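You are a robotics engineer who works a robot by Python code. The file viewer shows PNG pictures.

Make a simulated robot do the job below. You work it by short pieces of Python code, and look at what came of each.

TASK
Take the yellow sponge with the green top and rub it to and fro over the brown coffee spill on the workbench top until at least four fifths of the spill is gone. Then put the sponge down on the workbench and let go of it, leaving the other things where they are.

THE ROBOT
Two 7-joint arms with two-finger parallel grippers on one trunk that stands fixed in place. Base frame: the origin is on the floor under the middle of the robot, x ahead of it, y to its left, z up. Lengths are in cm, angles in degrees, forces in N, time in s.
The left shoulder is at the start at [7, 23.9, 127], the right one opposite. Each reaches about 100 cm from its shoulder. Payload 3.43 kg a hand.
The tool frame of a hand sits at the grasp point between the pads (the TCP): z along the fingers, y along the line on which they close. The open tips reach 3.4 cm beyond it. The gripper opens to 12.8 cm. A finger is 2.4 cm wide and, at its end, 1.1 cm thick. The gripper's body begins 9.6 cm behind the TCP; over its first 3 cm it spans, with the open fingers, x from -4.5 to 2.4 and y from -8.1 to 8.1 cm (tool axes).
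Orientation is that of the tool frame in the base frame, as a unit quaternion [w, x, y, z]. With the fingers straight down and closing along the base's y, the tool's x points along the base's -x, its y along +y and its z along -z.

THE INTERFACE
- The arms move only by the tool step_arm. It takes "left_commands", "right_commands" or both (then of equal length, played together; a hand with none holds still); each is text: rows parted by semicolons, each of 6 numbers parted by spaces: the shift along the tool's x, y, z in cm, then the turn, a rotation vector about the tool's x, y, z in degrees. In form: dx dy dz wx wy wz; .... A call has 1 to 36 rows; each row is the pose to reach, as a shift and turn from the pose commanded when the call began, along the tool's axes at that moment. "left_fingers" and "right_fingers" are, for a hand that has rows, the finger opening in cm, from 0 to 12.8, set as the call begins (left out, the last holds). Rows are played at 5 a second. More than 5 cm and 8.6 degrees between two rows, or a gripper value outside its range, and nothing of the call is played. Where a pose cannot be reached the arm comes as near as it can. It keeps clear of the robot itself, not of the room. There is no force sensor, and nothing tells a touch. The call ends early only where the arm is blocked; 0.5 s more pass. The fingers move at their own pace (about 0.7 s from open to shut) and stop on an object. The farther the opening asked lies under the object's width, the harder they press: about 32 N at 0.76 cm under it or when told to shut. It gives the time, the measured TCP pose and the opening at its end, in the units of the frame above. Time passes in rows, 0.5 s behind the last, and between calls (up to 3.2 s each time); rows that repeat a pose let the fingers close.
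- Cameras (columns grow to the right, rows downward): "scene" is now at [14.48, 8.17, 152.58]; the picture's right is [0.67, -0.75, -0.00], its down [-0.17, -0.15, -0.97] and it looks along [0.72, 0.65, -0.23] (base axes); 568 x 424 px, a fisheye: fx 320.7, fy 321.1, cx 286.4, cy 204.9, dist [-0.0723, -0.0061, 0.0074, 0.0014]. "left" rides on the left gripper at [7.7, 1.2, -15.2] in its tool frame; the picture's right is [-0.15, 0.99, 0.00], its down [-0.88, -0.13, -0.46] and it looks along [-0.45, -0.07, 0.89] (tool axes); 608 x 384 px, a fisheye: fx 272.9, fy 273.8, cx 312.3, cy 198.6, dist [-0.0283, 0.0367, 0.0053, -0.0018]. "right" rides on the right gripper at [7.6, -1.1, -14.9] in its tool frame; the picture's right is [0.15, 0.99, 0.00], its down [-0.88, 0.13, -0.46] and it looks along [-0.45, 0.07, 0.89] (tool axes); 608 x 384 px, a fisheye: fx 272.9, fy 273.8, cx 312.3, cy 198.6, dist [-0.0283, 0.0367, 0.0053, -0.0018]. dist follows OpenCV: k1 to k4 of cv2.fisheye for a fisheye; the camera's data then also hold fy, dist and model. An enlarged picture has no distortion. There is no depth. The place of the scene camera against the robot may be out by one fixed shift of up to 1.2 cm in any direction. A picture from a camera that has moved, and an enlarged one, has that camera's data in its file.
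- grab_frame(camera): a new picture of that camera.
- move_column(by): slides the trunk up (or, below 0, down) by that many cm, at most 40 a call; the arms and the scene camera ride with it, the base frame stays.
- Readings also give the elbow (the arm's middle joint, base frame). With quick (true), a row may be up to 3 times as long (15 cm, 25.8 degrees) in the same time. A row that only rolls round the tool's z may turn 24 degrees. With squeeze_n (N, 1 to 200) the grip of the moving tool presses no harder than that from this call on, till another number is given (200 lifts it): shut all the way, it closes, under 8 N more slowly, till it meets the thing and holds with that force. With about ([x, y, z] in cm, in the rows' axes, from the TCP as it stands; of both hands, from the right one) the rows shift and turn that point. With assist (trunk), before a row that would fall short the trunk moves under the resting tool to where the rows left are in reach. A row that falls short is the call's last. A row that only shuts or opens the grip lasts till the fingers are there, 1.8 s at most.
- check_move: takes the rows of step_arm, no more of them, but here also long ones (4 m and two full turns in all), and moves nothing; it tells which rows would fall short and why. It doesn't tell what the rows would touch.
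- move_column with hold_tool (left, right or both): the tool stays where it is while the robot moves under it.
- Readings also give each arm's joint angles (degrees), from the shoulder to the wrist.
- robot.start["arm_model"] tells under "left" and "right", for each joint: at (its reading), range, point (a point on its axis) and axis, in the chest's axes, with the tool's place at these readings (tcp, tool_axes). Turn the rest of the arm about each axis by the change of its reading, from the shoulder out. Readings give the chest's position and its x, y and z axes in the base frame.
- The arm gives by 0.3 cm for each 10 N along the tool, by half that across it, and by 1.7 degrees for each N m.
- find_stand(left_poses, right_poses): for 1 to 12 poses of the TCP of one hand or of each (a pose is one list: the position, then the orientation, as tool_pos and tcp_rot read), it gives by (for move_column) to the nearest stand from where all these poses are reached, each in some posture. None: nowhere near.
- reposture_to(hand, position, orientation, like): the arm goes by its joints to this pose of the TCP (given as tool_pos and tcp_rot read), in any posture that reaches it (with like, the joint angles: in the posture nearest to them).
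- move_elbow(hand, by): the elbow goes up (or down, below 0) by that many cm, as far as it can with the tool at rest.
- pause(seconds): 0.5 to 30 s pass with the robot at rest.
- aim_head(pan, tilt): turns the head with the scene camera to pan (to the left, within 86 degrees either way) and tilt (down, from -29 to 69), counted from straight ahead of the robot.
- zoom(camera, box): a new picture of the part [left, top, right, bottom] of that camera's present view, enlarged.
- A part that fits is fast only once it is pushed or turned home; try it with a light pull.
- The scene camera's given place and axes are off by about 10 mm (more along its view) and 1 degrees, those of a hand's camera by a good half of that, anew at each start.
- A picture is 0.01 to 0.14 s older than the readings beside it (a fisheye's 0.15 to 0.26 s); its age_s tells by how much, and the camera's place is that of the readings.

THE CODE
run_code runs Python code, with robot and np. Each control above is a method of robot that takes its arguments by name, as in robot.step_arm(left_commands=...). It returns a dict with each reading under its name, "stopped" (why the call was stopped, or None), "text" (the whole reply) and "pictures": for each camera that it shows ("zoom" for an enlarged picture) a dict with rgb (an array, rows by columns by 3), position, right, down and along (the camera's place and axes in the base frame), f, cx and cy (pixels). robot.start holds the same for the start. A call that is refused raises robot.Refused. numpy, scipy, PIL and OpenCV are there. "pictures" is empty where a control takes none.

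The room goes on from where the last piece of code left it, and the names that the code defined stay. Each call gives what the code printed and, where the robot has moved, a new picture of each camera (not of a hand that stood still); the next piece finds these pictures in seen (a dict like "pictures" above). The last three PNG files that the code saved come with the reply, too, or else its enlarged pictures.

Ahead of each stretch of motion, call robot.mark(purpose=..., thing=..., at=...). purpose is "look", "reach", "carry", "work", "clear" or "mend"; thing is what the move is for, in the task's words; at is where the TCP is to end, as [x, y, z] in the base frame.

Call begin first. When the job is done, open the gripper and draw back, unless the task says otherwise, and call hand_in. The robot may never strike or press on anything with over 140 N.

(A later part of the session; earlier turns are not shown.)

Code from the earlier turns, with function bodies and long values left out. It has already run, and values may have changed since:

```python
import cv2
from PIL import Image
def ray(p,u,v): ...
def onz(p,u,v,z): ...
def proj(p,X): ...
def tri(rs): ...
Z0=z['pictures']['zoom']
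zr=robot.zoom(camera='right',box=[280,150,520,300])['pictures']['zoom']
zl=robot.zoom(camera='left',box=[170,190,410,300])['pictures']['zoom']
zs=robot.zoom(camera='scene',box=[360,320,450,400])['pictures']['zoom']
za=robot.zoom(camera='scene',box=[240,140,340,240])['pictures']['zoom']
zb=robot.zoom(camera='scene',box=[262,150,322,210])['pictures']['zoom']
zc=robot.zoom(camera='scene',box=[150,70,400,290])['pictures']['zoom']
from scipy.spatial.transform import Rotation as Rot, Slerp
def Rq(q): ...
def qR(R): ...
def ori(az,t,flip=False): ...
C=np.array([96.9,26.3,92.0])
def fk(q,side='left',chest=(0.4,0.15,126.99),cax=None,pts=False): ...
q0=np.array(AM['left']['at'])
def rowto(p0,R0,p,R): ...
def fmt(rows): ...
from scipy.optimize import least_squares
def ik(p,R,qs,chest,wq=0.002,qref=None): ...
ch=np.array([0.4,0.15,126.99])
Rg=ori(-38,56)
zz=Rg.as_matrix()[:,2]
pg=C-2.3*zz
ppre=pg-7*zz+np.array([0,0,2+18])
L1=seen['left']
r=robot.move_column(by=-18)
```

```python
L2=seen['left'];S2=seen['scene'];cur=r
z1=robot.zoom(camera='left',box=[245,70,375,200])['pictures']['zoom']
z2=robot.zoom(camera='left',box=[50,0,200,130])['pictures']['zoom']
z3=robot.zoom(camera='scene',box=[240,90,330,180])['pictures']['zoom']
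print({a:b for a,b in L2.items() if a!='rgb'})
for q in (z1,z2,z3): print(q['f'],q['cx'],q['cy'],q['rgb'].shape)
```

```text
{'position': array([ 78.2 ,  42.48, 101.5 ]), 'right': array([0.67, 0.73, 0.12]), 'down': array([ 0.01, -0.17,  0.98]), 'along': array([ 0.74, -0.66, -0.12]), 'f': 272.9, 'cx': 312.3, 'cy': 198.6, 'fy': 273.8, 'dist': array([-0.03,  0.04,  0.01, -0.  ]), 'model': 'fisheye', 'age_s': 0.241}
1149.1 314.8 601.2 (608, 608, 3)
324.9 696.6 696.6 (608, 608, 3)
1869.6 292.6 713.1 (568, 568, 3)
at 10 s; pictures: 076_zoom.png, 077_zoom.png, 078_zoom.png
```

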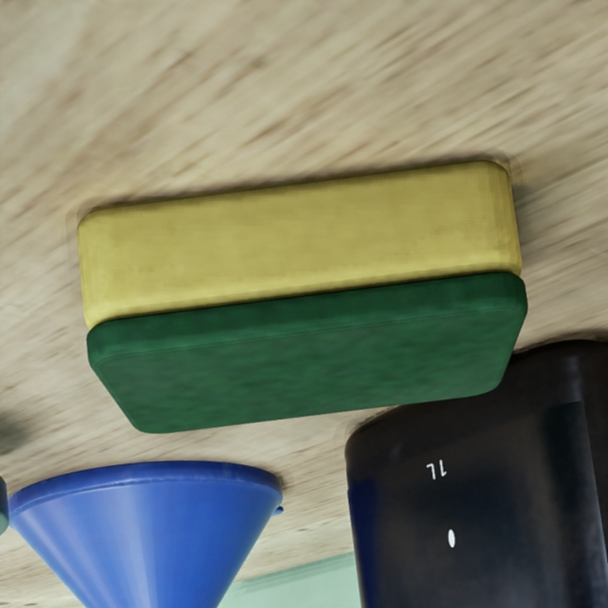

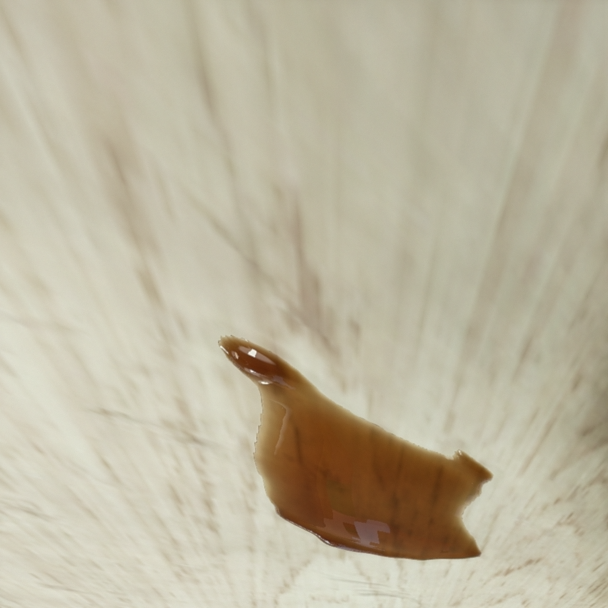

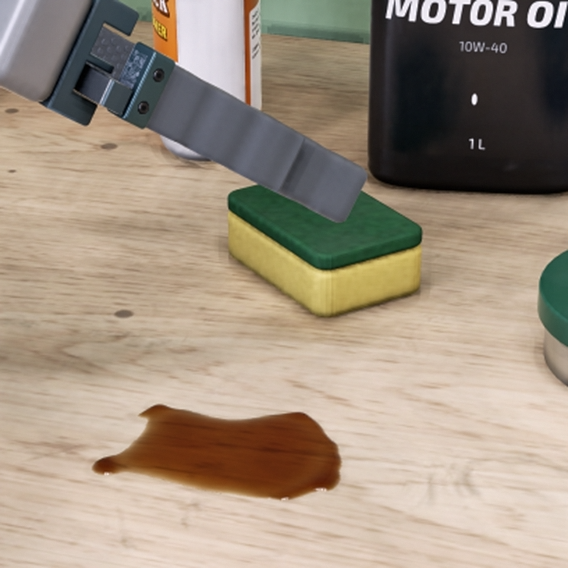

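```python
print('knot',tri([ray(L2,318,49),ray(z3,124,314),ray(za,125,291)]))
print('nub',tri([ray(L2,82,23),ray(zr,439,299),ray(zl,216,373)]),tri([ray(L2,82,23),ray(za,111,454),ray(z3,104,466)]))
for zt in (89.8,90.1,90.4):
    b=[onz(z1,u,v,zt) for u,v in [(76,214),(510,156)]]
    print(zt,'near bottom',b,np.linalg.norm(b[0]-b[1]),np.degrees(np.arctan2(*(b[1]-b[0])[[1,0]])))
    for h in (3.0,):
        t_=[onz(z1,u,v,zt+h) for u,v in [(86,364),(530,304),(497,391),(134,437)]]
        print('  top',np.array(t_),np.mean(t_,0),[round(float(np.linalg.norm(t_[i]-t_[(i+1)%4])),2) for i in range(4)],np.degrees(np.arctan2(*(t_[2]-t_[3])[[1,0]])))
# L1: far edge of the top
print(proj(L1,np.array([[102.1,27.8,93.1],[96.3,21.0,93.1]])))
Image.fromarray(L1['rgb'][0:70,230:360]).resize((1040,560),Image.BICUBIC).save('l1.png')
```

```text
knot (array([90.04, 33.97, 90.33]), [0.18082841444525008, 0.15562552503703797, 0.09771019686213768])
nub (array([76.48, 29.8 , 90.15]), [0.11195844125701132, 0.04598658537521022, 0.09076290961938281]) (array([76.73, 29.78, 90.47]), [0.22727342114917254, 0.13727605392660366, 0.14090191345954955])
89.8 near bottom [array([92.73, 24.04, 89.8 ]), array([98.79, 31.04, 89.8 ])] 9.259015595423342 49.09928465256871
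  top [[ 93.17  23.28  92.8 ]
 [ 99.4   30.63  92.8 ]
 [104.15  26.61  92.8 ]
 [ 97.65  19.28  92.8 ]] [98.59 24.95 92.8 ] [9.63, 6.22, 9.8, 6.0] 48.44764314052819
90.1 near bottom [array([92.36, 24.51, 90.1 ]), array([98.26, 31.33, 90.1 ])] 9.02160493913045 49.099284652568656
  top [[ 92.66  23.95  93.1 ]
 [ 98.67  31.04  93.1 ]
 [103.25  27.16  93.1 ]
 [ 96.98  20.08  93.1 ]] [97.89 25.56 93.1 ] [9.3, 6.0, 9.46, 5.8] 48.44764314052823
90.4 near bottom [array([91.98, 24.98, 90.4 ]), array([97.73, 31.62, 90.4 ])] 8.784194282837527 49.09928465256869
  top [[ 92.14  24.61  93.4 ]
 [ 97.94  31.45  93.4 ]
 [102.36  27.71  93.4 ]
 [ 96.3   20.88  93.4 ]] [97.19 26.16 93.4 ] [8.97, 5.79, 9.12, 5.59] 48.447643140528214
[[329.59  23.87]
 [262.58  32.86]]
at 10 s; pictures: l1.png
```

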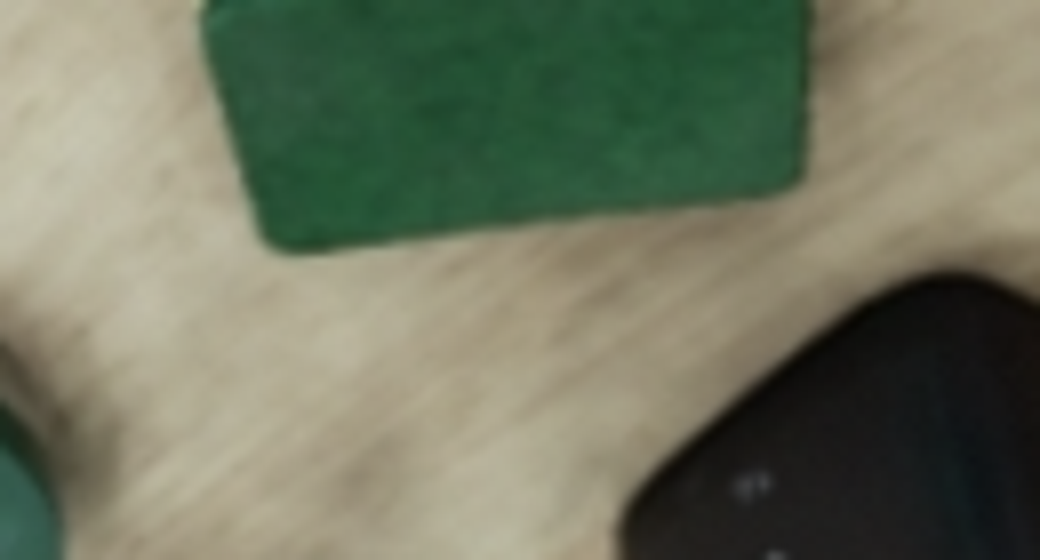

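```python
a=tri([ray(L1,230+268/8-0.44,256/8-0.44),ray(z1,134,437)]);b=tri([ray(L1,230+806/8-0.44,191/8-0.44),ray(z1,497,391)])
print(a,b)
zt=90.25
p0=np.array(cur['left_tool_pos']);R0=Rq(cur['left_tcp_rot'])
Cs=np.array([97.25,26.1])
for az,t,back in ((-40,56,0),(-40,56,0.5),(-39,56,0.5),(-40,52,0.5),(-40,60,0.5),(-40,50,0.5)):
    R=ori(az,t);M=R.as_matrix();zz=M[:,2];hz=np.array([np.cos(np.radians(az)),np.sin(np.radians(az))])
    tipz=zt+0.75+1.2*np.sin(np.radians(t))
    tip=np.r_[Cs+hz*(1.2-back),tipz]
    p=tip-3.4*zz; w=p-23.6*zz
    print(az,t,back,'tcp',p,'d',np.linalg.norm(w-[7.03,23.8,109.1]).round(2),'cam',p+M@[7.7,1.2,-15.2],robot.check_move(left_commands=fmt([rowto(p0,R0,p,R)]))['text'][:250])
```

```text
(array([95.73, 21.67, 93.68]), [0.06991203322956237, 0.06991203322953882]) (array([101.57,  28.22,  93.67]), [0.02506369151892625, 0.02506369151890278])
-40 56 0 tcp [96.01 27.14 93.9 ] d 75.71 cam [83.83 38.93 96.01] every row is in reach
-40 56 0.5 tcp [95.63 27.46 93.9 ] d 75.41 cam [83.45 39.25 96.01] every row is in reach
-39 56 0.5 tcp [95.6  27.43 93.9 ] d 75.11 cam [83.22 39.01 96.01] every row is in reach
-40 52 0.5 tcp [95.73 27.37 94.04] d 76.06 cam [83.7  39.04 97.33] every row is in reach
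-40 60 0.5 tcp [95.53 27.54 93.74] d 74.86 cam [83.27 39.4  94.67] every row is in reach
-40 50 0.5 tcp [95.79 27.32 94.1 ] d 76.43 cam [83.85 38.91 97.98] every row is in reach
at 10 s; pictures: scene
```

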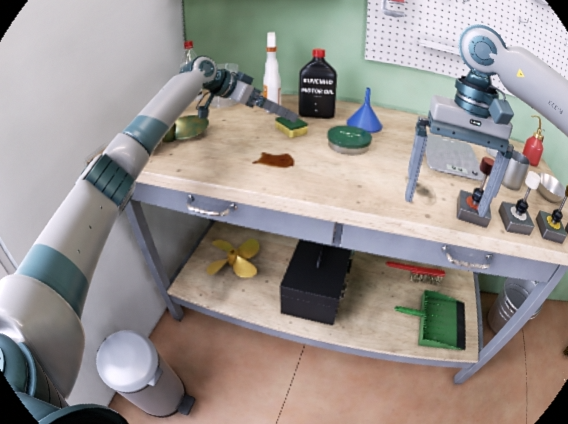

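```python
cmd_p=ppre-np.array([0,0,18.]); cmd_R=Rg
def ease(n): 
    u=np.arange(1,n+1)/n; return u*u*(3-2*u)
def play(poses,**kw):
    global cmd_p,cmd_R,cur
    rows=[rowto(cmd_p,cmd_R,p,R) for p,R in poses]
    cur=robot.step_arm(left_commands=fmt(rows),**kw)
    cmd_p,cmd_R=np.array(poses[-1][0],float),poses[-1][1]
    Rm=Rq(cur['left_tcp_rot'])
    print('stopped',cur['stopped'],'cmd',cmd_p,'meas',cur['left_tool_pos'],'rot err',np.degrees((cmd_R.inv()*Rm).as_rotvec()),'open',cur['left_opening'],'q',cur['left_joint angles'],'chest',cur['chest position'])
    return cur
def seg(pa,Ra,pb,Rb,us):
    sl=Slerp([0,1],Rot.concatenate([Ra,Rb]))
    return [(np.array(pa)+(np.array(pb)-np.array(pa))*u,sl(min(1,u))) for u in us]
cmd_p=np.array(cur['left_tool_pos'],float)
az,t=-40,56
RG=ori(az,t);zz=RG.as_matrix()[:,2];hz=np.array([np.cos(np.radians(az)),np.sin(np.radians(az))])
tip=np.r_[np.array([96.85,26.45])+hz*0.95,91.05+1.2*np.sin(np.radians(t))]
PG=tip-3.4*zz
print(PG)
robot.mark(purpose='reach',thing='yellow sponge with the green top',at=[float(x) for x in PG])
r=play(seg(cmd_p,cmd_R,PG,RG,ease(7)))
z4=robot.zoom(camera='scene',box=[255,90,325,160])['pictures']['zoom']
z5=robot.zoom(camera='left',box=[190,80,430,280])['pictures']['zoom']
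```

```text
[95.42 27.65 93.95]
stopped None cmd [95.42 27.65 93.95] meas [95.45, 27.83, 94.0] rot err [-0.06 -0.24 -0.06] open 12.79 q [76.4, 24.0, -41.7, 37.0, 83.7, -58.7, -43.9] chest [0.54, -0.0, 109.1]
at 12 s; pictures: scene, left, 087_zoom.png, 088_zoom.png
```

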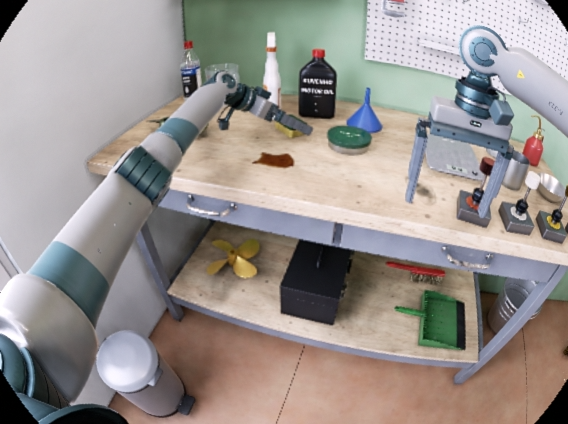

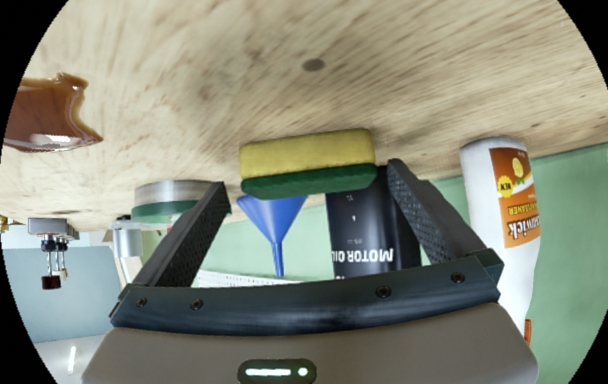

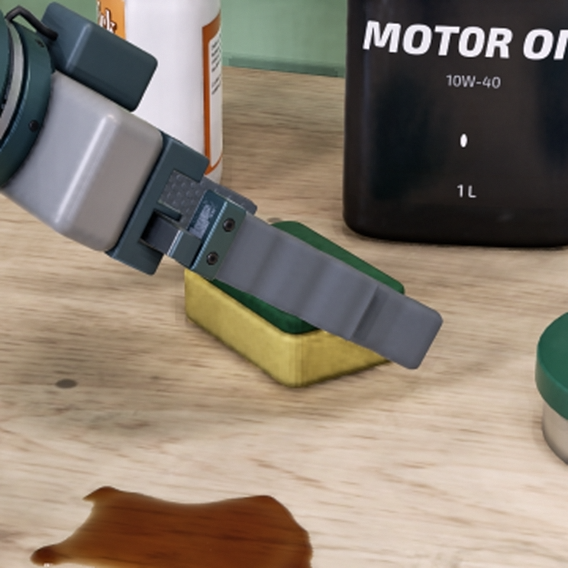

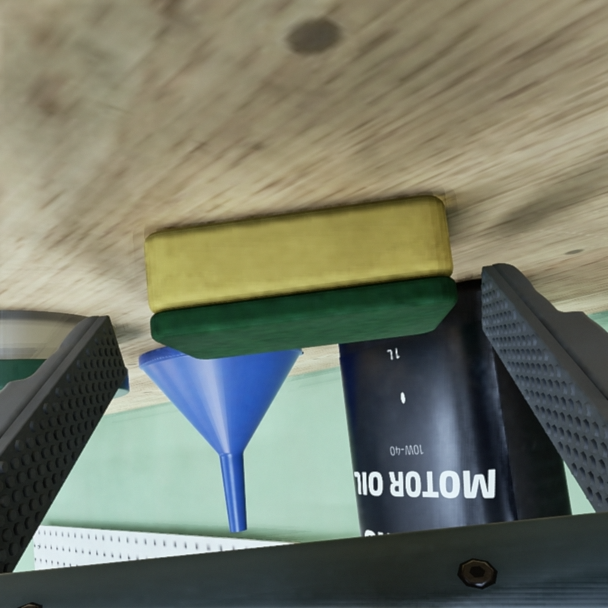

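```python
L3=seen['left']
pm=np.array(cur['left_tool_pos']);Rm=Rq(cur['left_tcp_rot'])
cs=np.array([pm+Rm.apply([x,y,3.4]) for x in (1.2,-1.2) for y in (-6.4,6.4)])
print(cs,proj(z5,cs))
print('knot',tri([ray(L2,318,49),ray(z5,314,36)]))
print('near bottom',tri([ray(z1,76,214),ray(z5,144,233)]),tri([ray(z1,510,156),ray(z5,446,192)]))
print('far top',tri([ray(z1,134,437),ray(z5,195,360)]),tri([ray(z1,497,391),ray(z5,433,333)]))
for zt in (90.1,90.3,90.5):
    b=[onz(z5,u,v,zt) for u,v in [(144,233),(446,192)]];print(zt,b,np.linalg.norm(b[0]-b[1]))
print(proj(z4,np.array([pm+Rm.apply([x,-7.5,3.4]) for x in (1.2,-1.2)])))
print('tip in scene', [onz(z4,u,v,zq) for (u,v),zq in (((416,373),91.1),((445,317),93.1))],[pm+Rm.apply([x,-7.5,3.4]) for x in (1.2,-1.2)])
print('sponge corners in scene',[onz(z4,u,v,90.3) for u,v in ((184,318),(296,390))])
```

```text
[[ 93.    21.53  91.11]
 [101.21  31.35  91.11]
 [ 94.02  20.68  93.11]
 [102.24  30.5   93.11]] [[114.93 301.61]
 [501.64 246.95]
 [134.97 364.29]
 [501.81 315.17]]
knot (array([90.88, 33.32, 89.25]), [0.026589018259845026, 0.026589018259838573])
near bottom (array([93.38, 23.16, 89.22]), [0.04367501177074712, 0.04367501177071824]) (array([99.78, 30.49, 89.24]), [0.005038176111406605, 0.00503817611139533])
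far top (array([97.7 , 19.15, 92.74]), [0.0453012989822212, 0.045301298982242]) (array([103.66,  26.88,  92.96]), [0.023700634549206765, 0.023700634549191576])
90.1 [array([92.01, 25.31, 90.1 ]), array([97.69, 31.64, 90.1 ])] 8.50452616306883
90.3 [array([91.72, 25.79, 90.3 ]), array([97.21, 31.91, 90.3 ])] 8.219139379073232
90.5 [array([91.42, 26.27, 90.5 ]), array([96.72, 32.17, 90.5 ])] 7.9337525950776335
[[394.51 387.76]
 [423.47 333.64]]
tip in scene [array([93.86, 20.19, 91.1 ]), array([95.1 , 19.37, 93.1 ])] [array([92.29, 20.69, 91.11]), array([93.32, 19.84, 93.11])]
sponge corners in scene [array([97.77, 31.48, 90.3 ]), array([92.54, 24.88, 90.3 ])]
at 12 s; pictures: none, as the robot has not moved
```

```python
fa=robot.zoom(camera='left',box=[195,165,255,225])['pictures']['zoom']
fb=robot.zoom(camera='left',box=[365,145,425,205])['pictures']['zoom']
fc=robot.zoom(camera='right',box=[260,170,400,310])['pictures']['zoom']
print(proj(fa,cs),proj(fb,cs))
```

```text
[[ 328.25  134.22]
 [1796.94  -73.39]
 [ 404.35  372.25]
 [1797.57  185.71]] [[-1167.45   313.42]
 [  301.24   105.81]
 [-1091.35   551.45]
 [  301.87   364.91]]
at 12 s; pictures: 090_zoom.png, 091_zoom.png, 092_zoom.png
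```

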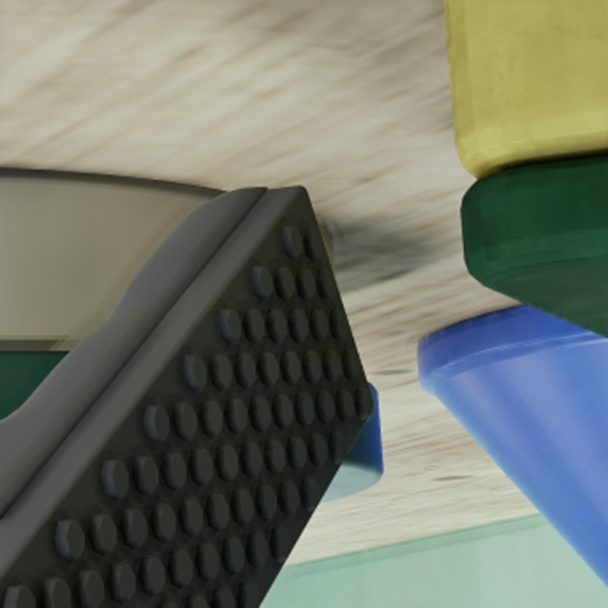

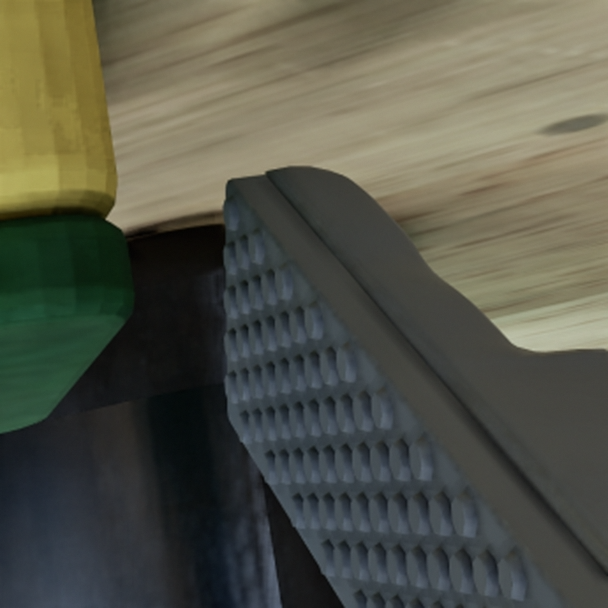

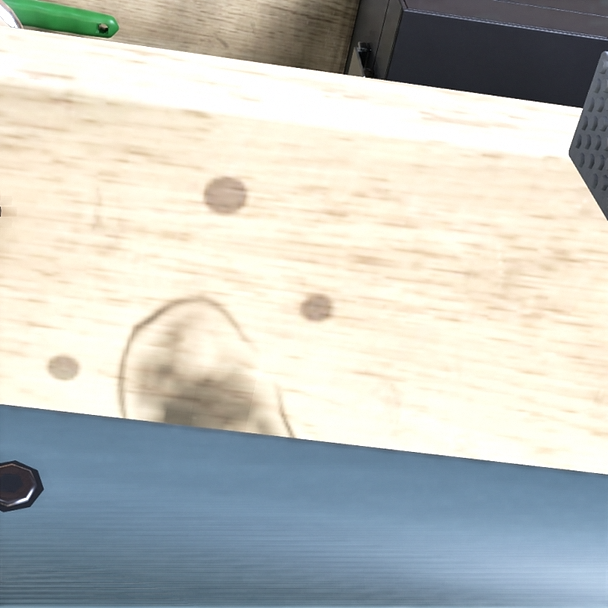

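```python
def corr(p,e):
    A=np.stack([p['right'],p['down'],p['along']],1)
    A2=A@Rot.from_rotvec(np.radians(e[3:])).as_matrix()
    q=dict(p);q['position']=np.array(p['position'])+A@e[:3]
    q['right'],q['down'],q['along']=A2.T;return q
feat={
'K1':[('s',za,125,291),('s',zb,81,357),('s',z3,124,314),('s',z4,66,383),('l',L2,318,49),('l',z5,314,36),('s',zs,129,137)],
'nub':[('s',za,111,454),('s',zs,108,288),('r',zr,439,299),('l',zl,216,373),('s',z3,104,466),('l',L2,82,23)],
'K2':[('s',zs,144,473),('r',zr,424,210),('s',zc,243,431)],
'K3':[('s',Z0,353,437),('r',zr,210,249),('s',zc,446,425)],
'K4':[('s',Z0,350,502),('r',zr,222,193),('s',zc,438,461)],
'K5':[('r',zr,66,171),('r',fc,226,195)],
'K6':[('r',zr,97,212),('r',fc,316,307)],
'K7':[('s',za,280,132),('s',zb,266,167),('s',zs,268,29),('l',fb,575,124)],
'K9':[('l',zl,392,275),('s',zc,124,390)],
}
free={'c1':[('l',z1,134,437),('l',z5,195,360),('l',L1,263.1,31.6)],'c2':[('l',z1,497,391),('l',z5,433,333),('l',L1,330.3,23.4)]}
known=[('l',fa,303,185,pm+Rm.apply([1.15,-6.4,3.4])),('l',fa,376,413,pm+Rm.apply([-1.15,-6.4,3.4])),('l',fb,227,180,pm+Rm.apply([1.15,6.4,3.4])),('l',fb,229,417,pm+Rm.apply([-1.15,6.4,3.4])),
('s',z4,416,373,pm+Rm.apply([1.2,-7.5,3.4])),('s',z4,445,317,pm+Rm.apply([-1.2,-7.5,3.4]))]
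names=list(feat)
def angerr(p,u,v,X):
    o,d=ray(p,u,v);w=X-o;L=np.linalg.norm(w);return np.cross(d,w)/np.hypot(0.06,L*0.0025)
def res(x,verbose=False):
    E={'s':x[0:6],'l':x[6:12],'r':x[12:18]};zt=x[18];out=[x[0:3]/0.7,x[3:6]/0.7,x[6:9]/0.4,x[9:12]/0.4,x[12:15]/0.4,x[15:18]/0.4]
    i=19
    for n in names:
        X=np.r_[x[i:i+2],zt];i+=2
        rr=[angerr(corr(p,E[c]),u,v,X) for c,p,u,v in feat[n]];out+=rr
        if verbose:print(n,X,np.linalg.norm(rr,axis=1))
    for n in free:
        X=x[i:i+3];i+=3
        rr=[angerr(corr(p,E[c]),u,v,X)*0.7 for c,p,u,v in free[n]];out+=rr
        if verbose:print(n,X,np.linalg.norm(rr,axis=1))
    rr=[angerr(corr(p,E[c]),u,v,X) for c,p,u,v,X in known];out+=rr
    if verbose:print('known',np.linalg.norm(rr,axis=1))
    return np.concatenate(out)
x0=np.r_[np.zeros(18),90.1,np.concatenate([onz(feat[n][0][1],*feat[n][0][2:],90.1)[:2] for n in names]),[96,21.5,93,102,28,93]]
sol=least_squares(res,x0,loss='soft_l1');x=sol.x
print(x[:19]);res(x,True)
cov=np.linalg.inv(sol.jac.T@sol.jac);print('sd z',np.sqrt(cov[18,18]))
ES,EL,ER,ZT=x[0:6],x[6:12],x[12:18],x[18]
for zz_,pts,nm in ((z5,[(144,233),(446,192)],'l'),(z1,[(76,214),(510,156)],'l'),(zb,[(185,279),(286,366),(383,327)],'s')):
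    print([onz(corr(zz_,EL if nm=='l' else ES),u,v,ZT) for u,v in pts])
print('tips',cs)
```

```text
[-0.1   0.36 -0.39 -0.17 -0.48 -0.24  0.34 -0.39 -0.65  0.13  0.27 -0.17
 -0.84 -0.22 -0.84  0.16  0.42 -0.01 89.85]
K1 [89.67 34.87 89.85] [0.89 0.83 0.31 0.32 0.94 0.53 0.97]
nub [76.33 30.41 89.85] [0.28 1.3  0.31 0.53 1.16 0.32]
K2 [66.78 24.53 89.85] [ 0.37  2.08 20.13]
K3 [74.13  4.82 89.85] [0.1  1.23 3.26]
K4 [68.09  4.41 89.85] [0.26 0.53 0.93]
K5 [ 68.09 -10.28  89.85] [0.52 0.37]
K6 [71.79 -6.76 89.85] [0.29 0.23]
K7 [108.64  31.79  89.85] [1.03 0.95 0.45 0.45]
K9 [67.96 47.28 89.85] [0.24 0.41]
c1 [95.99 22.04 92.88] [2.37 1.02 0.49]
c2 [101.68  28.85  93.01] [1.6  0.82 0.38]
known [0.77 0.23 0.25 0.28 0.28 0.62]
sd z 0.11101405359147107
[array([91.79, 26.19, 89.85]), array([97.36, 32.54, 89.85])]
[array([92.11, 25.4 , 89.85]), array([97.92, 32.24, 89.85])]
[array([96.98, 32.16, 89.85]), array([91.51, 25.38, 89.85]), array([95.89, 21.88, 89.85])]
tips [[ 93.    21.53  91.11]
 [101.21  31.35  91.11]
 [ 94.02  20.68  93.11]
 [102.24  30.5   93.11]]
at 12 s; pictures: none, as the robot has not moved
```

```python
ZT=89.9
lat=np.array([-hz[1],hz[0]])
PG2=cmd_p+np.r_[-0.3*hz+0.1*lat,-0.42]
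robot.mark(purpose='reach',thing='yellow sponge with the green top',at=[float(v) for v in PG2])
r=play(seg(cmd_p,cmd_R,PG2,RG,[0.6,1]))
r=play([(PG2,RG)]*2,left_fingers=0)
z6=robot.zoom(camera='scene',box=[255,90,325,160])['pictures']['zoom']
z7=robot.zoom(camera='left',box=[190,80,430,280])['pictures']['zoom']
```

```text
stopped None cmd [95.25 27.92 93.53] meas [95.27, 27.93, 93.55] rot err [-0.19 -0.3   0.01] open 12.79 q [75.9, 24.2, -41.5, 37.5, 83.7, -58.5, -44.0] chest [0.53, 0.01, 109.1]
stopped None cmd [95.25 27.92 93.53] meas [95.21, 27.93, 94.9] rot err [-0.   -1.31  0.26] open 0.77 q [76.4, 24.1, -40.8, 36.9, 84.2, -58.7, -45.0] chest [0.35, 0.02, 109.07]
at 16 s; pictures: scene, left, 095_zoom.png, 096_zoom.png
```

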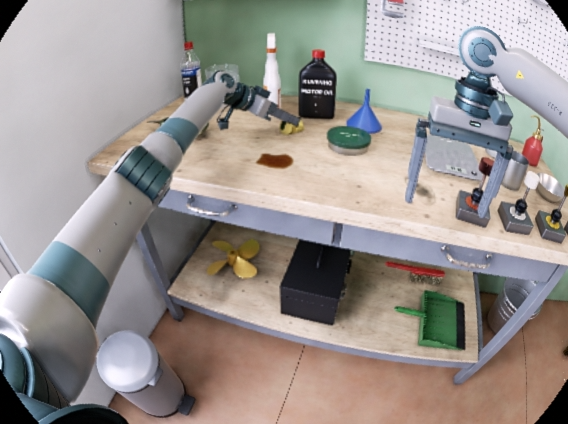

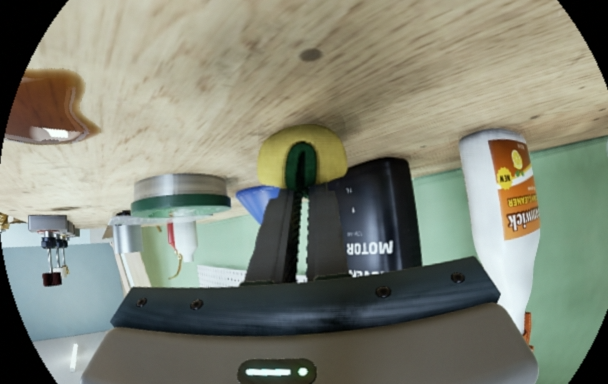

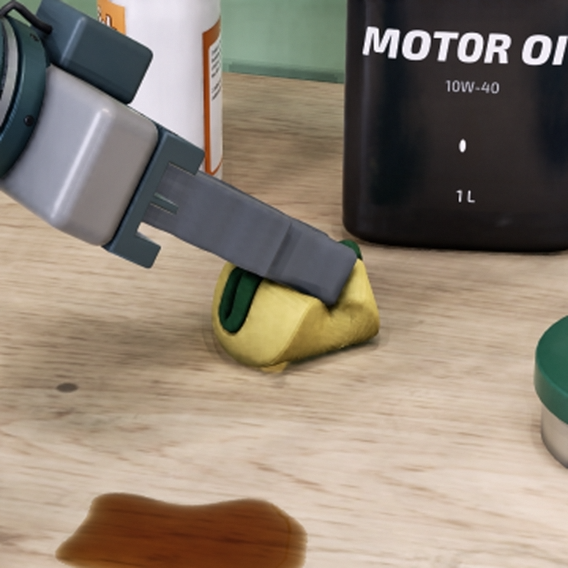

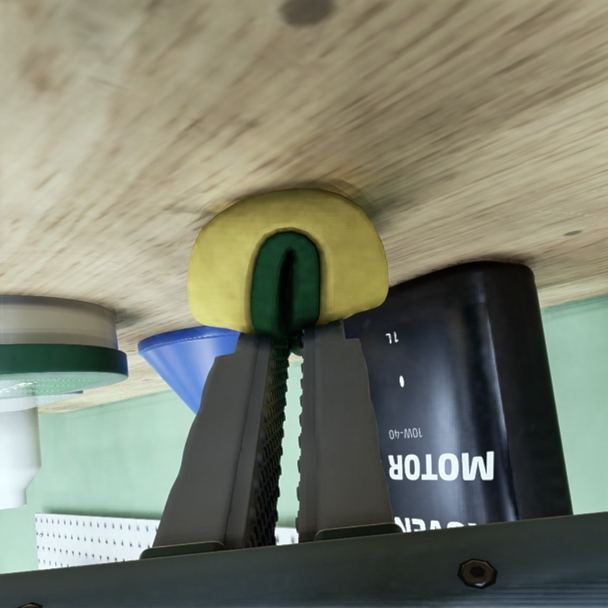

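```python
z8=robot.zoom(camera='scene',box=[268,105,314,151])['pictures']['zoom']
z9=robot.zoom(camera='scene',box=[245,130,305,190])['pictures']['zoom']
z10=robot.zoom(camera='left',box=[245,105,360,220])['pictures']['zoom']
print(cur['text'])
```

```text
t: 15.8
left_tool_pos: [95.21, 27.93, 94.9]
left_tcp_rot: [0.451, 0.302, 0.824, -0.163]
left_opening: 0.77
left_joint angles: [76.4, 24.1, -40.8, 36.9, 84.2, -58.7, -45.0]
left_elbow: [46.23, 39.65, 102.1]
right_tool_pos: [59.11, -11.21, 102.75]
right_tcp_rot: [0.0, 0.0, 1.0, 0.0]
right_opening: 12.8
right_joint angles: [103.8, 27.9, -83.0, 96.8, -76.2, 101.7, -109.0]
right_elbow: [45.07, -41.34, 119.08]
left joints allow a turn about the tool's z of: [120.0, -220.0]
trunk travel left (down, up): [-57.0, 37.0]
chest position: [0.35, 0.02, 109.07]
chest axes: [[1.0, 0.0, -0.0023], [0.0, 1.0, 0.0005], [0.0023, -0.0005, 1.0]]
head pan, tilt: [16.9, 37.9]
at 16 s; pictures: 098_zoom.png, 099_zoom.png, 100_zoom.png
```

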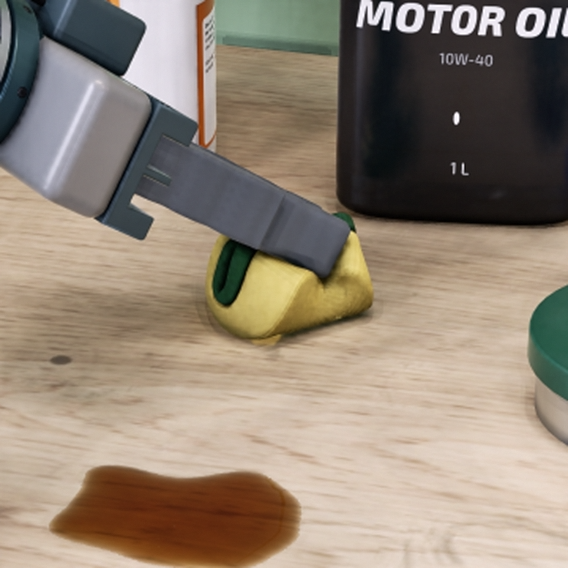

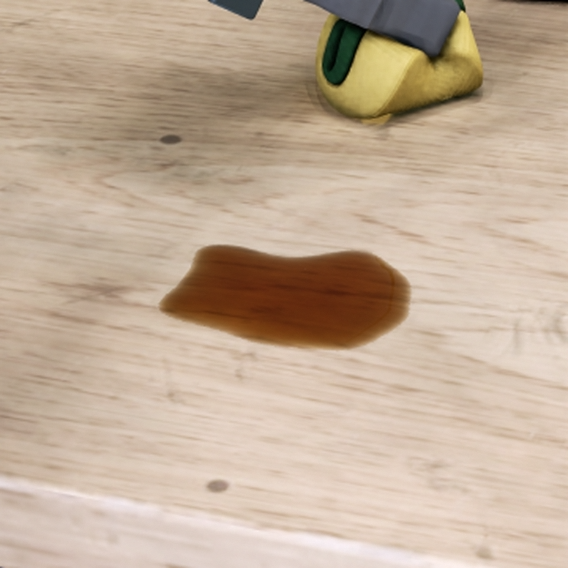

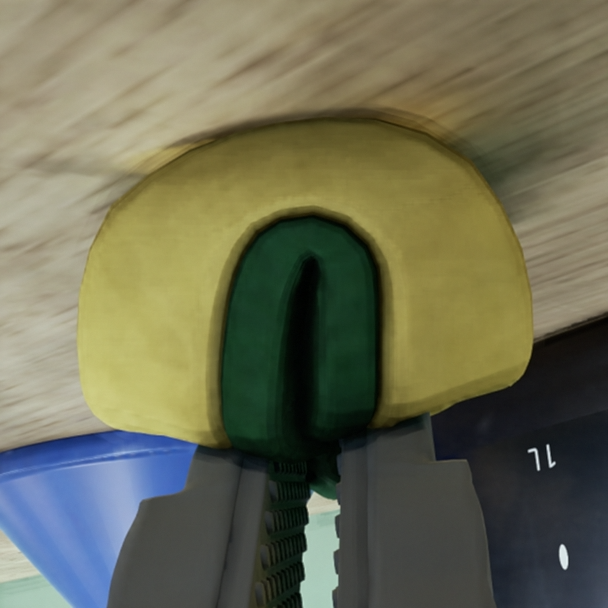

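```python
robot.mark(purpose='mend',thing='yellow sponge with the green top',at=[float(v) for v in PG2])
r=play([(PG2,RG)]*3,left_fingers=7.4)
z6=robot.zoom(camera='scene',box=[255,90,325,160])['pictures']['zoom']
z7=robot.zoom(camera='left',box=[210,80,410,260])['pictures']['zoom']
```

```text
stopped None cmd [95.25 27.92 93.53] meas [95.41, 28.09, 93.82] rot err [ 0.09 -0.26 -0.01] open 7.52 q [76.3, 23.9, -41.1, 36.3, 83.9, -59.1, -45.1] chest [0.52, -0.01, 109.08]
at 18 s; pictures: scene, left, 102_zoom.png, 103_zoom.png
```

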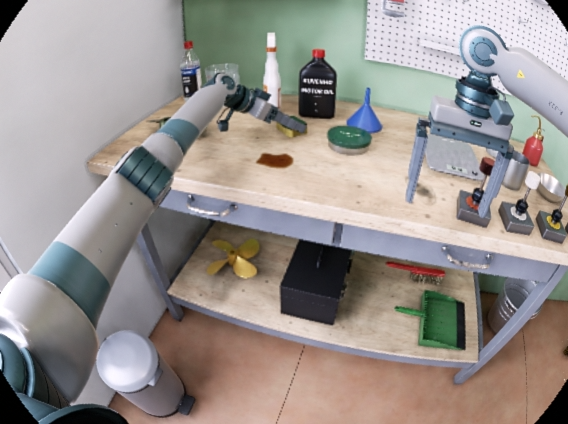

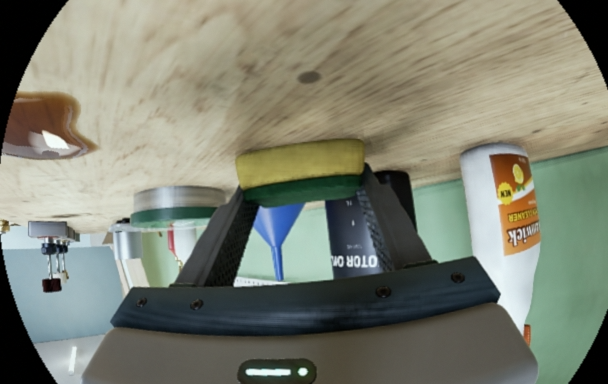

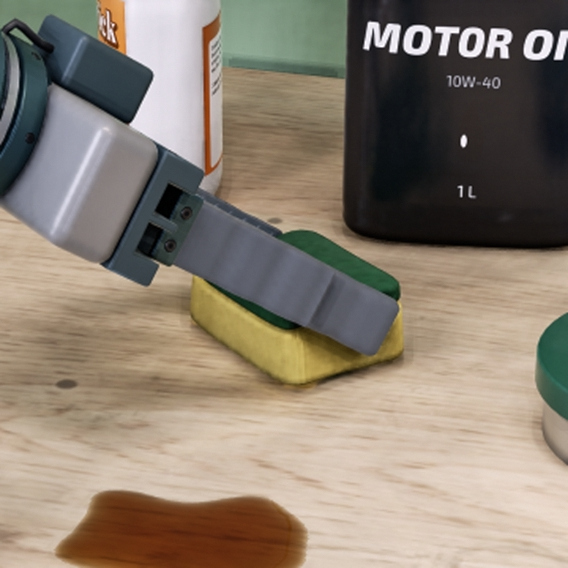

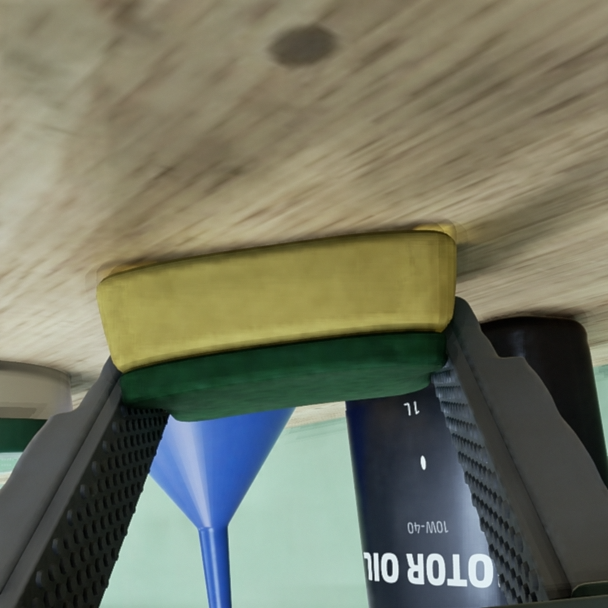

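```python
def topview(p,e,x0=66,x1=104,y0=6,y1=46,res=0.05,z=None):
    z=ZT if z is None else z
    xs=np.arange(x1,x0,-res);ys=np.arange(y1,y0,-res)
    X,Y=np.meshgrid(xs,ys,indexing='ij')
    uv=proj(corr(p,e),np.stack([X.ravel(),Y.ravel(),np.full(X.size,z)],1)).astype(np.float32)
    return cv2.remap(p['rgb'],uv[:,0].reshape(X.shape),uv[:,1].reshape(X.shape),cv2.INTER_LINEAR),X,Y
def grid(im,X,Y):
    im=im.copy()
    for xv in range(int(X.min())+1,int(X.max())+1):
        if xv%5==0:
            i=int(np.argmin(abs(X[:,0]-xv)));cv2.line(im,(0,i),(im.shape[1],i),(0,0,255),1);cv2.putText(im,'x%d'%xv,(2,i-2),0,0.45,(0,0,255),1)
    for yv in range(int(Y.min())+1,int(Y.max())+1):
        if yv%5==0:
            j=int(np.argmin(abs(Y[0]-yv)));cv2.line(im,(j,0),(j,im.shape[0]),(0,0,255),1);cv2.putText(im,'y%d'%yv,(j+2,12),0,0.45,(0,0,255),1)
    return im
zw0=robot.zoom(camera='scene',box=[220,100,340,200])['pictures']['zoom']
im,X,Y=topview(zw0,ES)
hsv=cv2.cvtColor(im,cv2.COLOR_RGB2HSV);m=(hsv[...,1]>110)&(hsv[...,0]<19)&(X<88)
print('area',m.sum()*0.0025,X[m].min(),X[m].max(),Y[m].min(),Y[m].max(),X[m].mean(),Y[m].mean())
Image.fromarray(grid(im,X,Y)).save('top.png')
print([onz(corr(z6,ES),u,v,ZT) for u,v in ((191,320),(293,388),(404,353))])
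pm=np.array(cur['left_tool_pos']);Rm=Rq(cur['left_tcp_rot'])
RW=ori(0,56)
poses=[(cmd_p+[-2,0,3.5],RG),(np.array([77.,33,96]),RW),(np.array([76.,33,93.2]),RW),(np.array([76.,19,93.2]),RW),(np.array([80.,19,93.2]),RW),(np.array([80.,33,93.2]),RW)]
print(robot.check_move(left_commands=fmt([rowto(cmd_p,cmd_R,p,R) for p,R in poses]))['text'])
```

```text
area 49.5625 75.8000000000016 82.9000000000012 21.650000000001384 30.35000000000089 79.13066834804681 26.01137957124956
[array([97.  , 31.95, 89.9 ]), array([92.07, 25.82, 89.9 ]), array([96.57, 22.26, 89.9 ])]
every row is in reach
at 18 s; pictures: scene, top.png
```

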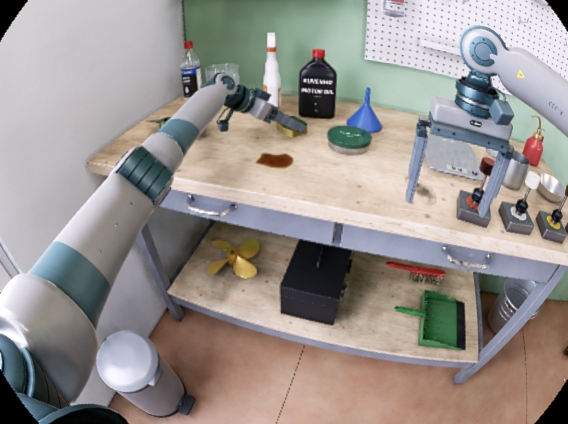

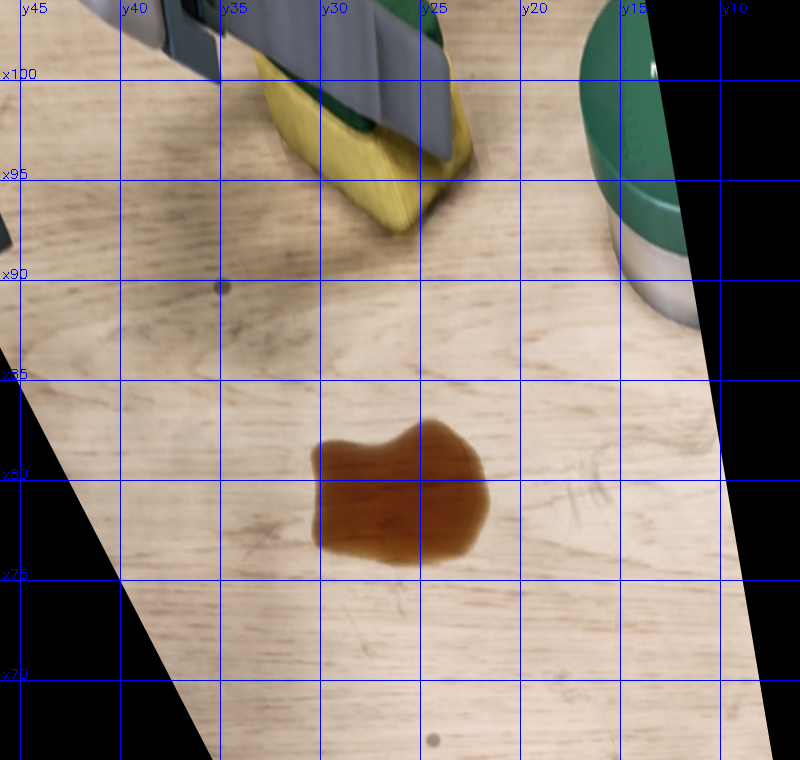

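```python
PH=np.array([79.0,31.5,95.2])
robot.mark(purpose='carry',thing='yellow sponge with the green top',at=[float(v) for v in PH])
n=13;us=ease(n);sl=Slerp([0,1],Rot.concatenate([RG,RW]))
P0=cmd_p.copy();P1=P0+[-0.5,0.2,5.5];P2=PH+[2,0,3.5]
poses=[]
for u in us:
    p=(1-u)**3*P0+3*(1-u)**2*u*P1+3*(1-u)*u*u*P2+u**3*PH
    w=np.clip((u-0.1)/0.85,0,1)
    poses.append((p,sl(w*w*(3-2*w)*0.5+0.5*w)))
print(np.array([p for p,_ in poses]))
r=play(poses)
z6=robot.zoom(camera='scene',box=[220,110,320,200])['pictures']['zoom']
z7=robot.zoom(camera='left',box=[210,80,410,260])['pictures']['zoom']
```

```text
[[95.22 27.93 93.8 ]
 [95.   28.   94.51]
 [94.39 28.16 95.44]
 [93.18 28.47 96.39]
 [91.33 28.92 97.16]
 [88.97 29.49 97.63]
 [86.39 30.08 97.75]
 [83.92 30.63 97.53]
 [81.86 31.06 97.05]
 [80.39 31.33 96.44]
 [79.52 31.46 95.83]
 [79.11 31.5  95.37]
 [79.   31.5  95.2 ]]
stopped None cmd [79.  31.5 95.2] meas [78.99, 31.52, 95.12] rot err [-0.05  0.05  0.16] open 7.49 q [61.2, 45.0, -47.5, 104.6, 34.0, -74.5, 45.0] chest [0.48, 0.03, 109.05]
at 21 s; pictures: scene, left, 109_zoom.png, 110_zoom.png
```

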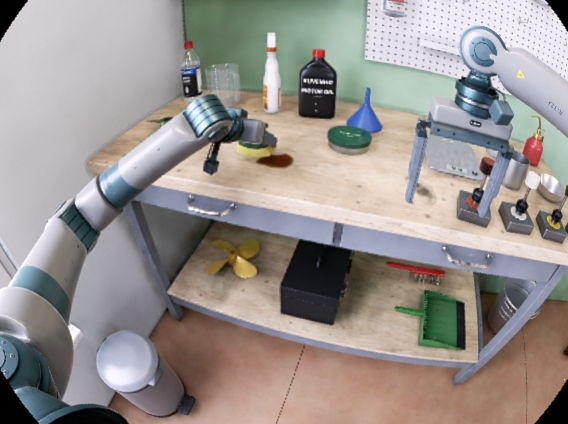

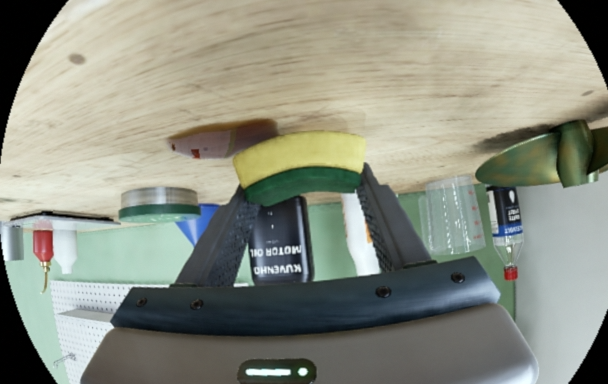

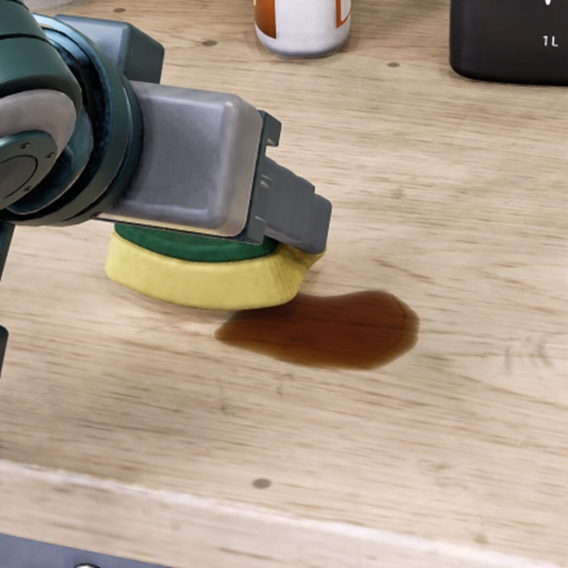

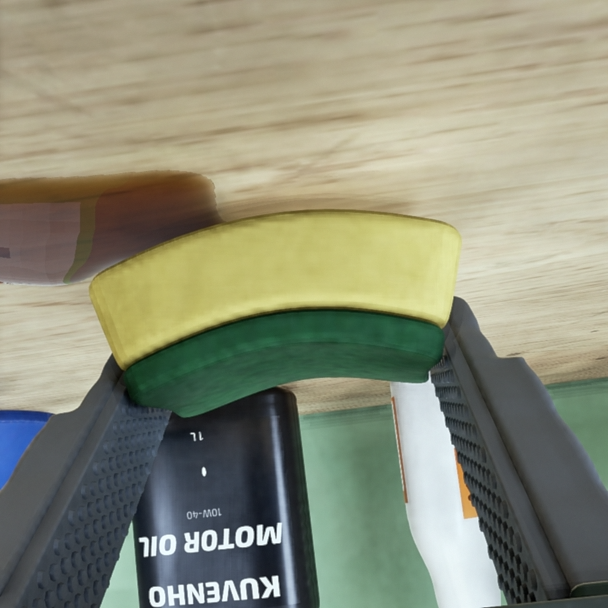

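```python
ZW=93.4
poses=[(np.array([79.0,31.5,94.2]),RW),(np.array([79.0,31.5,93.55]),RW),(np.array([79.0,31.3,ZW]),RW)]
xs=[79.0,79.0,78.8,76.2,76.0,76.0,77.5]
ys=[31.3,20.7,31.3,20.7,31.3,20.7,31.3]
for i in range(6):
    for k in range(1,6):
        u=(1-np.cos(np.pi*k/5))/2
        poses.append((np.array([xs[i]+(xs[i+1]-xs[i])*u,ys[i]+(ys[i+1]-ys[i])*u,ZW]),RW))
robot.mark(purpose='work',thing='brown coffee spill',at=[float(v) for v in poses[-1][0]])
r=play(poses)
print(r['left_elbow'])
z6=robot.zoom(camera='scene',box=[220,110,330,200])['pictures']['zoom']
z7=robot.zoom(camera='left',box=[120,60,420,260])['pictures']['zoom']
```

```text
stopped None cmd [77.5 31.3 93.4] meas [77.31, 31.2, 93.53] rot err [ 0.15 -0.05  0.05] open 7.53 q [58.3, 46.4, -47.6, 107.9, 32.3, -74.0, 47.3] chest [0.35, 0.05, 109.06]
[34.94, 53.38, 94.32]
at 28 s; pictures: scene, left, 113_zoom.png, 114_zoom.png
```

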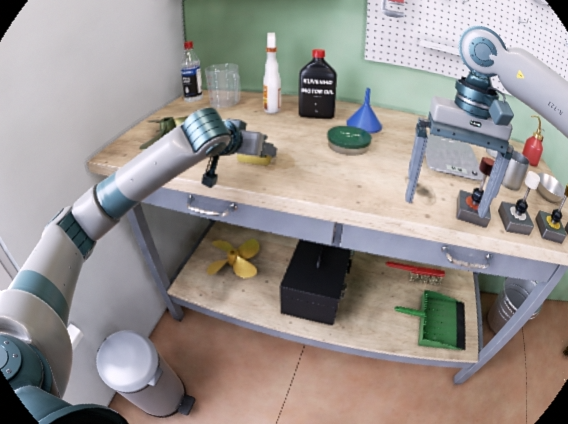

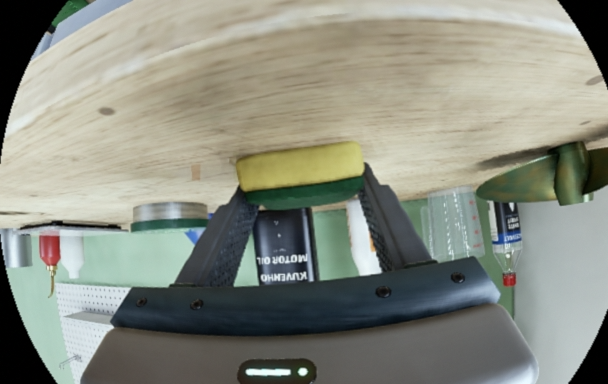

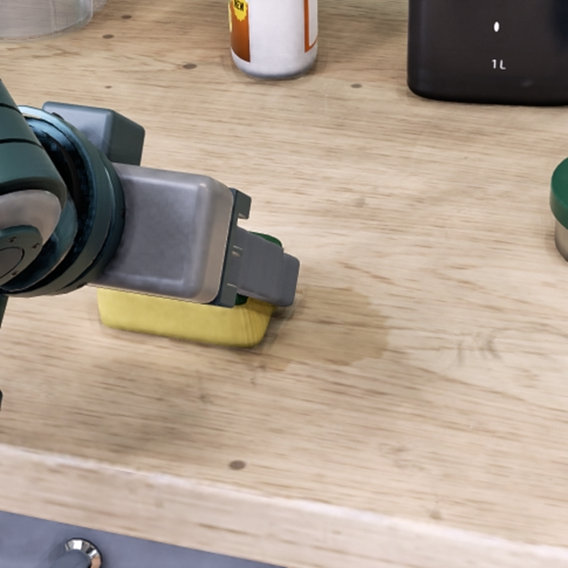

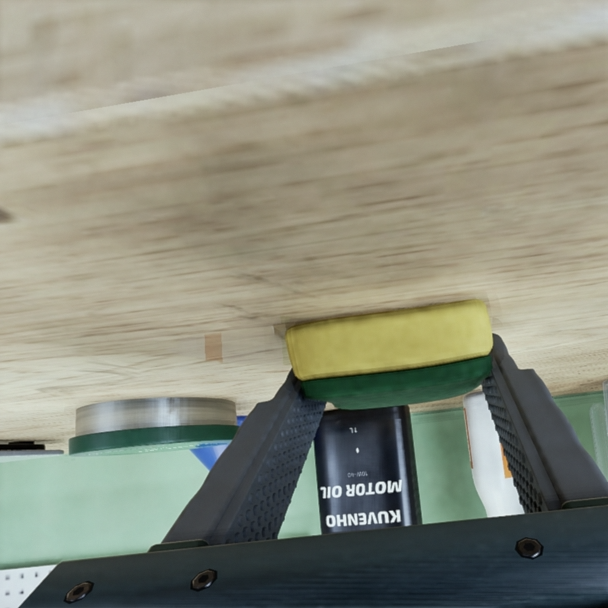

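```python
zw1=robot.zoom(camera='scene',box=[220,100,340,200])['pictures']['zoom']
im0,X,Y=topview(zw0,ES,x0=68,x1=92,y0=12,y1=42,res=0.05);im1,_,_=topview(zw1,ES,x0=68,x1=92,y0=12,y1=42,res=0.05)
Image.fromarray(np.hstack([grid(im0,X,Y),grid(im1,X,Y)])).save('top.png')
def patch(im,x0,x1,y0,y1): return im[(X>x0)&(X<x1)&(Y>y0)&(Y<y1)].mean(0)
for nm,im in (('before',im0),('after',im1)):
    print(nm,'in',patch(im,78,81,22.5,24.5),'out',patch(im,78,81,18.5,20.5),patch(im,73,75,22,25))
zq=robot.zoom(camera='scene',box=[255,135,305,185])['pictures']['zoom']
Image.fromarray(zq['rgb']).save('zq.png')
```

```text
before in [99.62 46.44 16.32] out [218.66 201.84 186.02] [218.56 197.79 180.08]
after in [169.86 146.   117.75] out [200.45 182.48 163.09] [192.62 169.47 147.27]
at 28 s; pictures: top.png, zq.png
```

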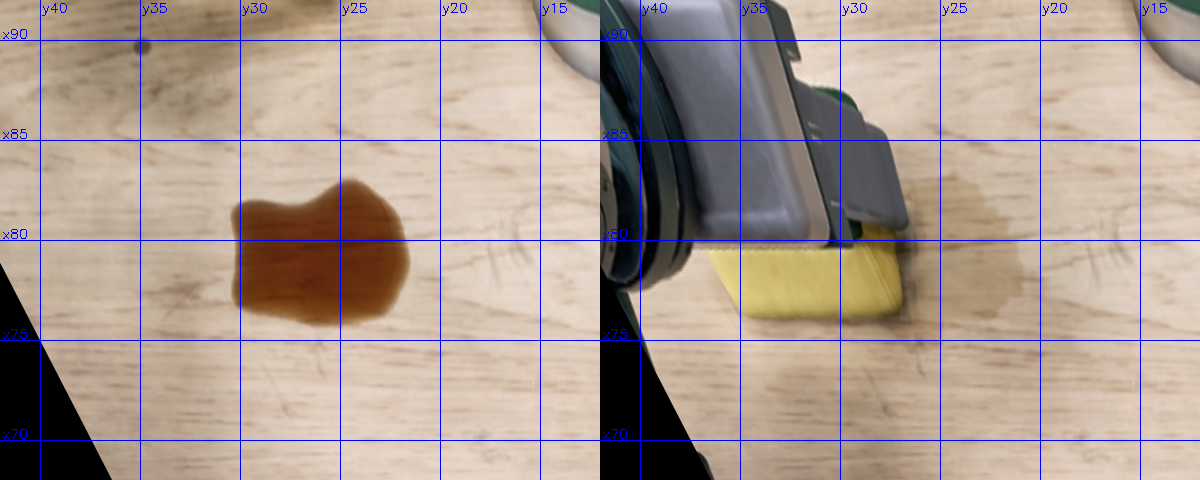

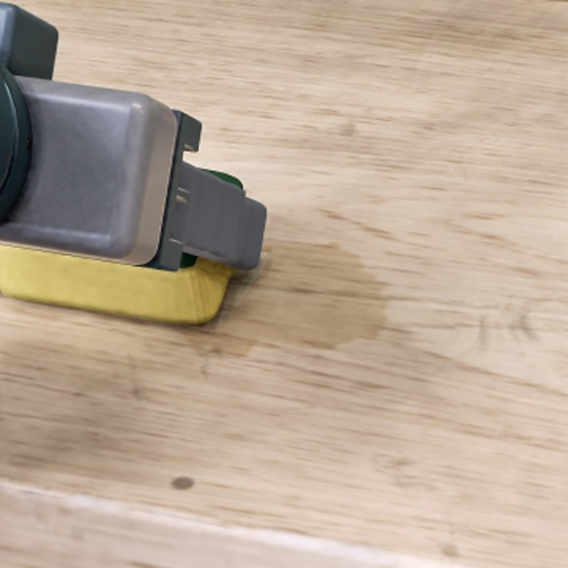

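```python
ZW=93.3
poses=[]
xs=[77.5,79.0,79.0,77.5,76.0,76.2,77.6]
ys=[31.3,20.5,31.3,20.5,31.3,20.5,36.5]
for i in range(6):
    n=5 if i<5 else 7
    for k in range(1,n+1):
        u=(1-np.cos(np.pi*k/n))/2
        poses.append((np.array([xs[i]+(xs[i+1]-xs[i])*u,ys[i]+(ys[i+1]-ys[i])*u,ZW]),RW))
robot.mark(purpose='work',thing='brown coffee spill',at=[float(v) for v in poses[-1][0]])
r=play(poses)
zw2=robot.zoom(camera='scene',box=[220,100,340,200])['pictures']['zoom']
im2,_,_=topview(zw2,ES,x0=68,x1=92,y0=12,y1=42,res=0.05)
Image.fromarray(np.hstack([grid(im1,X,Y),grid(im2,X,Y)])).save('top.png')
for nm,im in (('1',im1),('2',im2)):
    print(nm,'in',patch(im,78,81,22.5,24.5),'out',patch(im,78,81,18.5,20.5),patch(im,73,75,22,25))
zq=robot.zoom(camera='scene',box=[240,125,310,195])['pictures']['zoom']
Image.fromarray(zq['rgb']).save('zq.png')
```

```text
stopped None cmd [77.6 36.5 93.3] meas [77.53, 36.52, 93.43] rot err [ 0.15 -0.05  0.05] open 7.53 q [57.5, 51.5, -46.3, 105.2, 36.8, -68.3, 43.4] chest [0.34, 0.06, 109.02]
1 in [169.86 146.   117.75] out [200.45 182.48 163.09] [192.62 169.47 147.27]
2 in [191.21 169.93 144.39] out [215.45 198.35 181.93] [206.8  184.87 164.67]
at 35 s; pictures: scene, left, top.png, zq.png
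```

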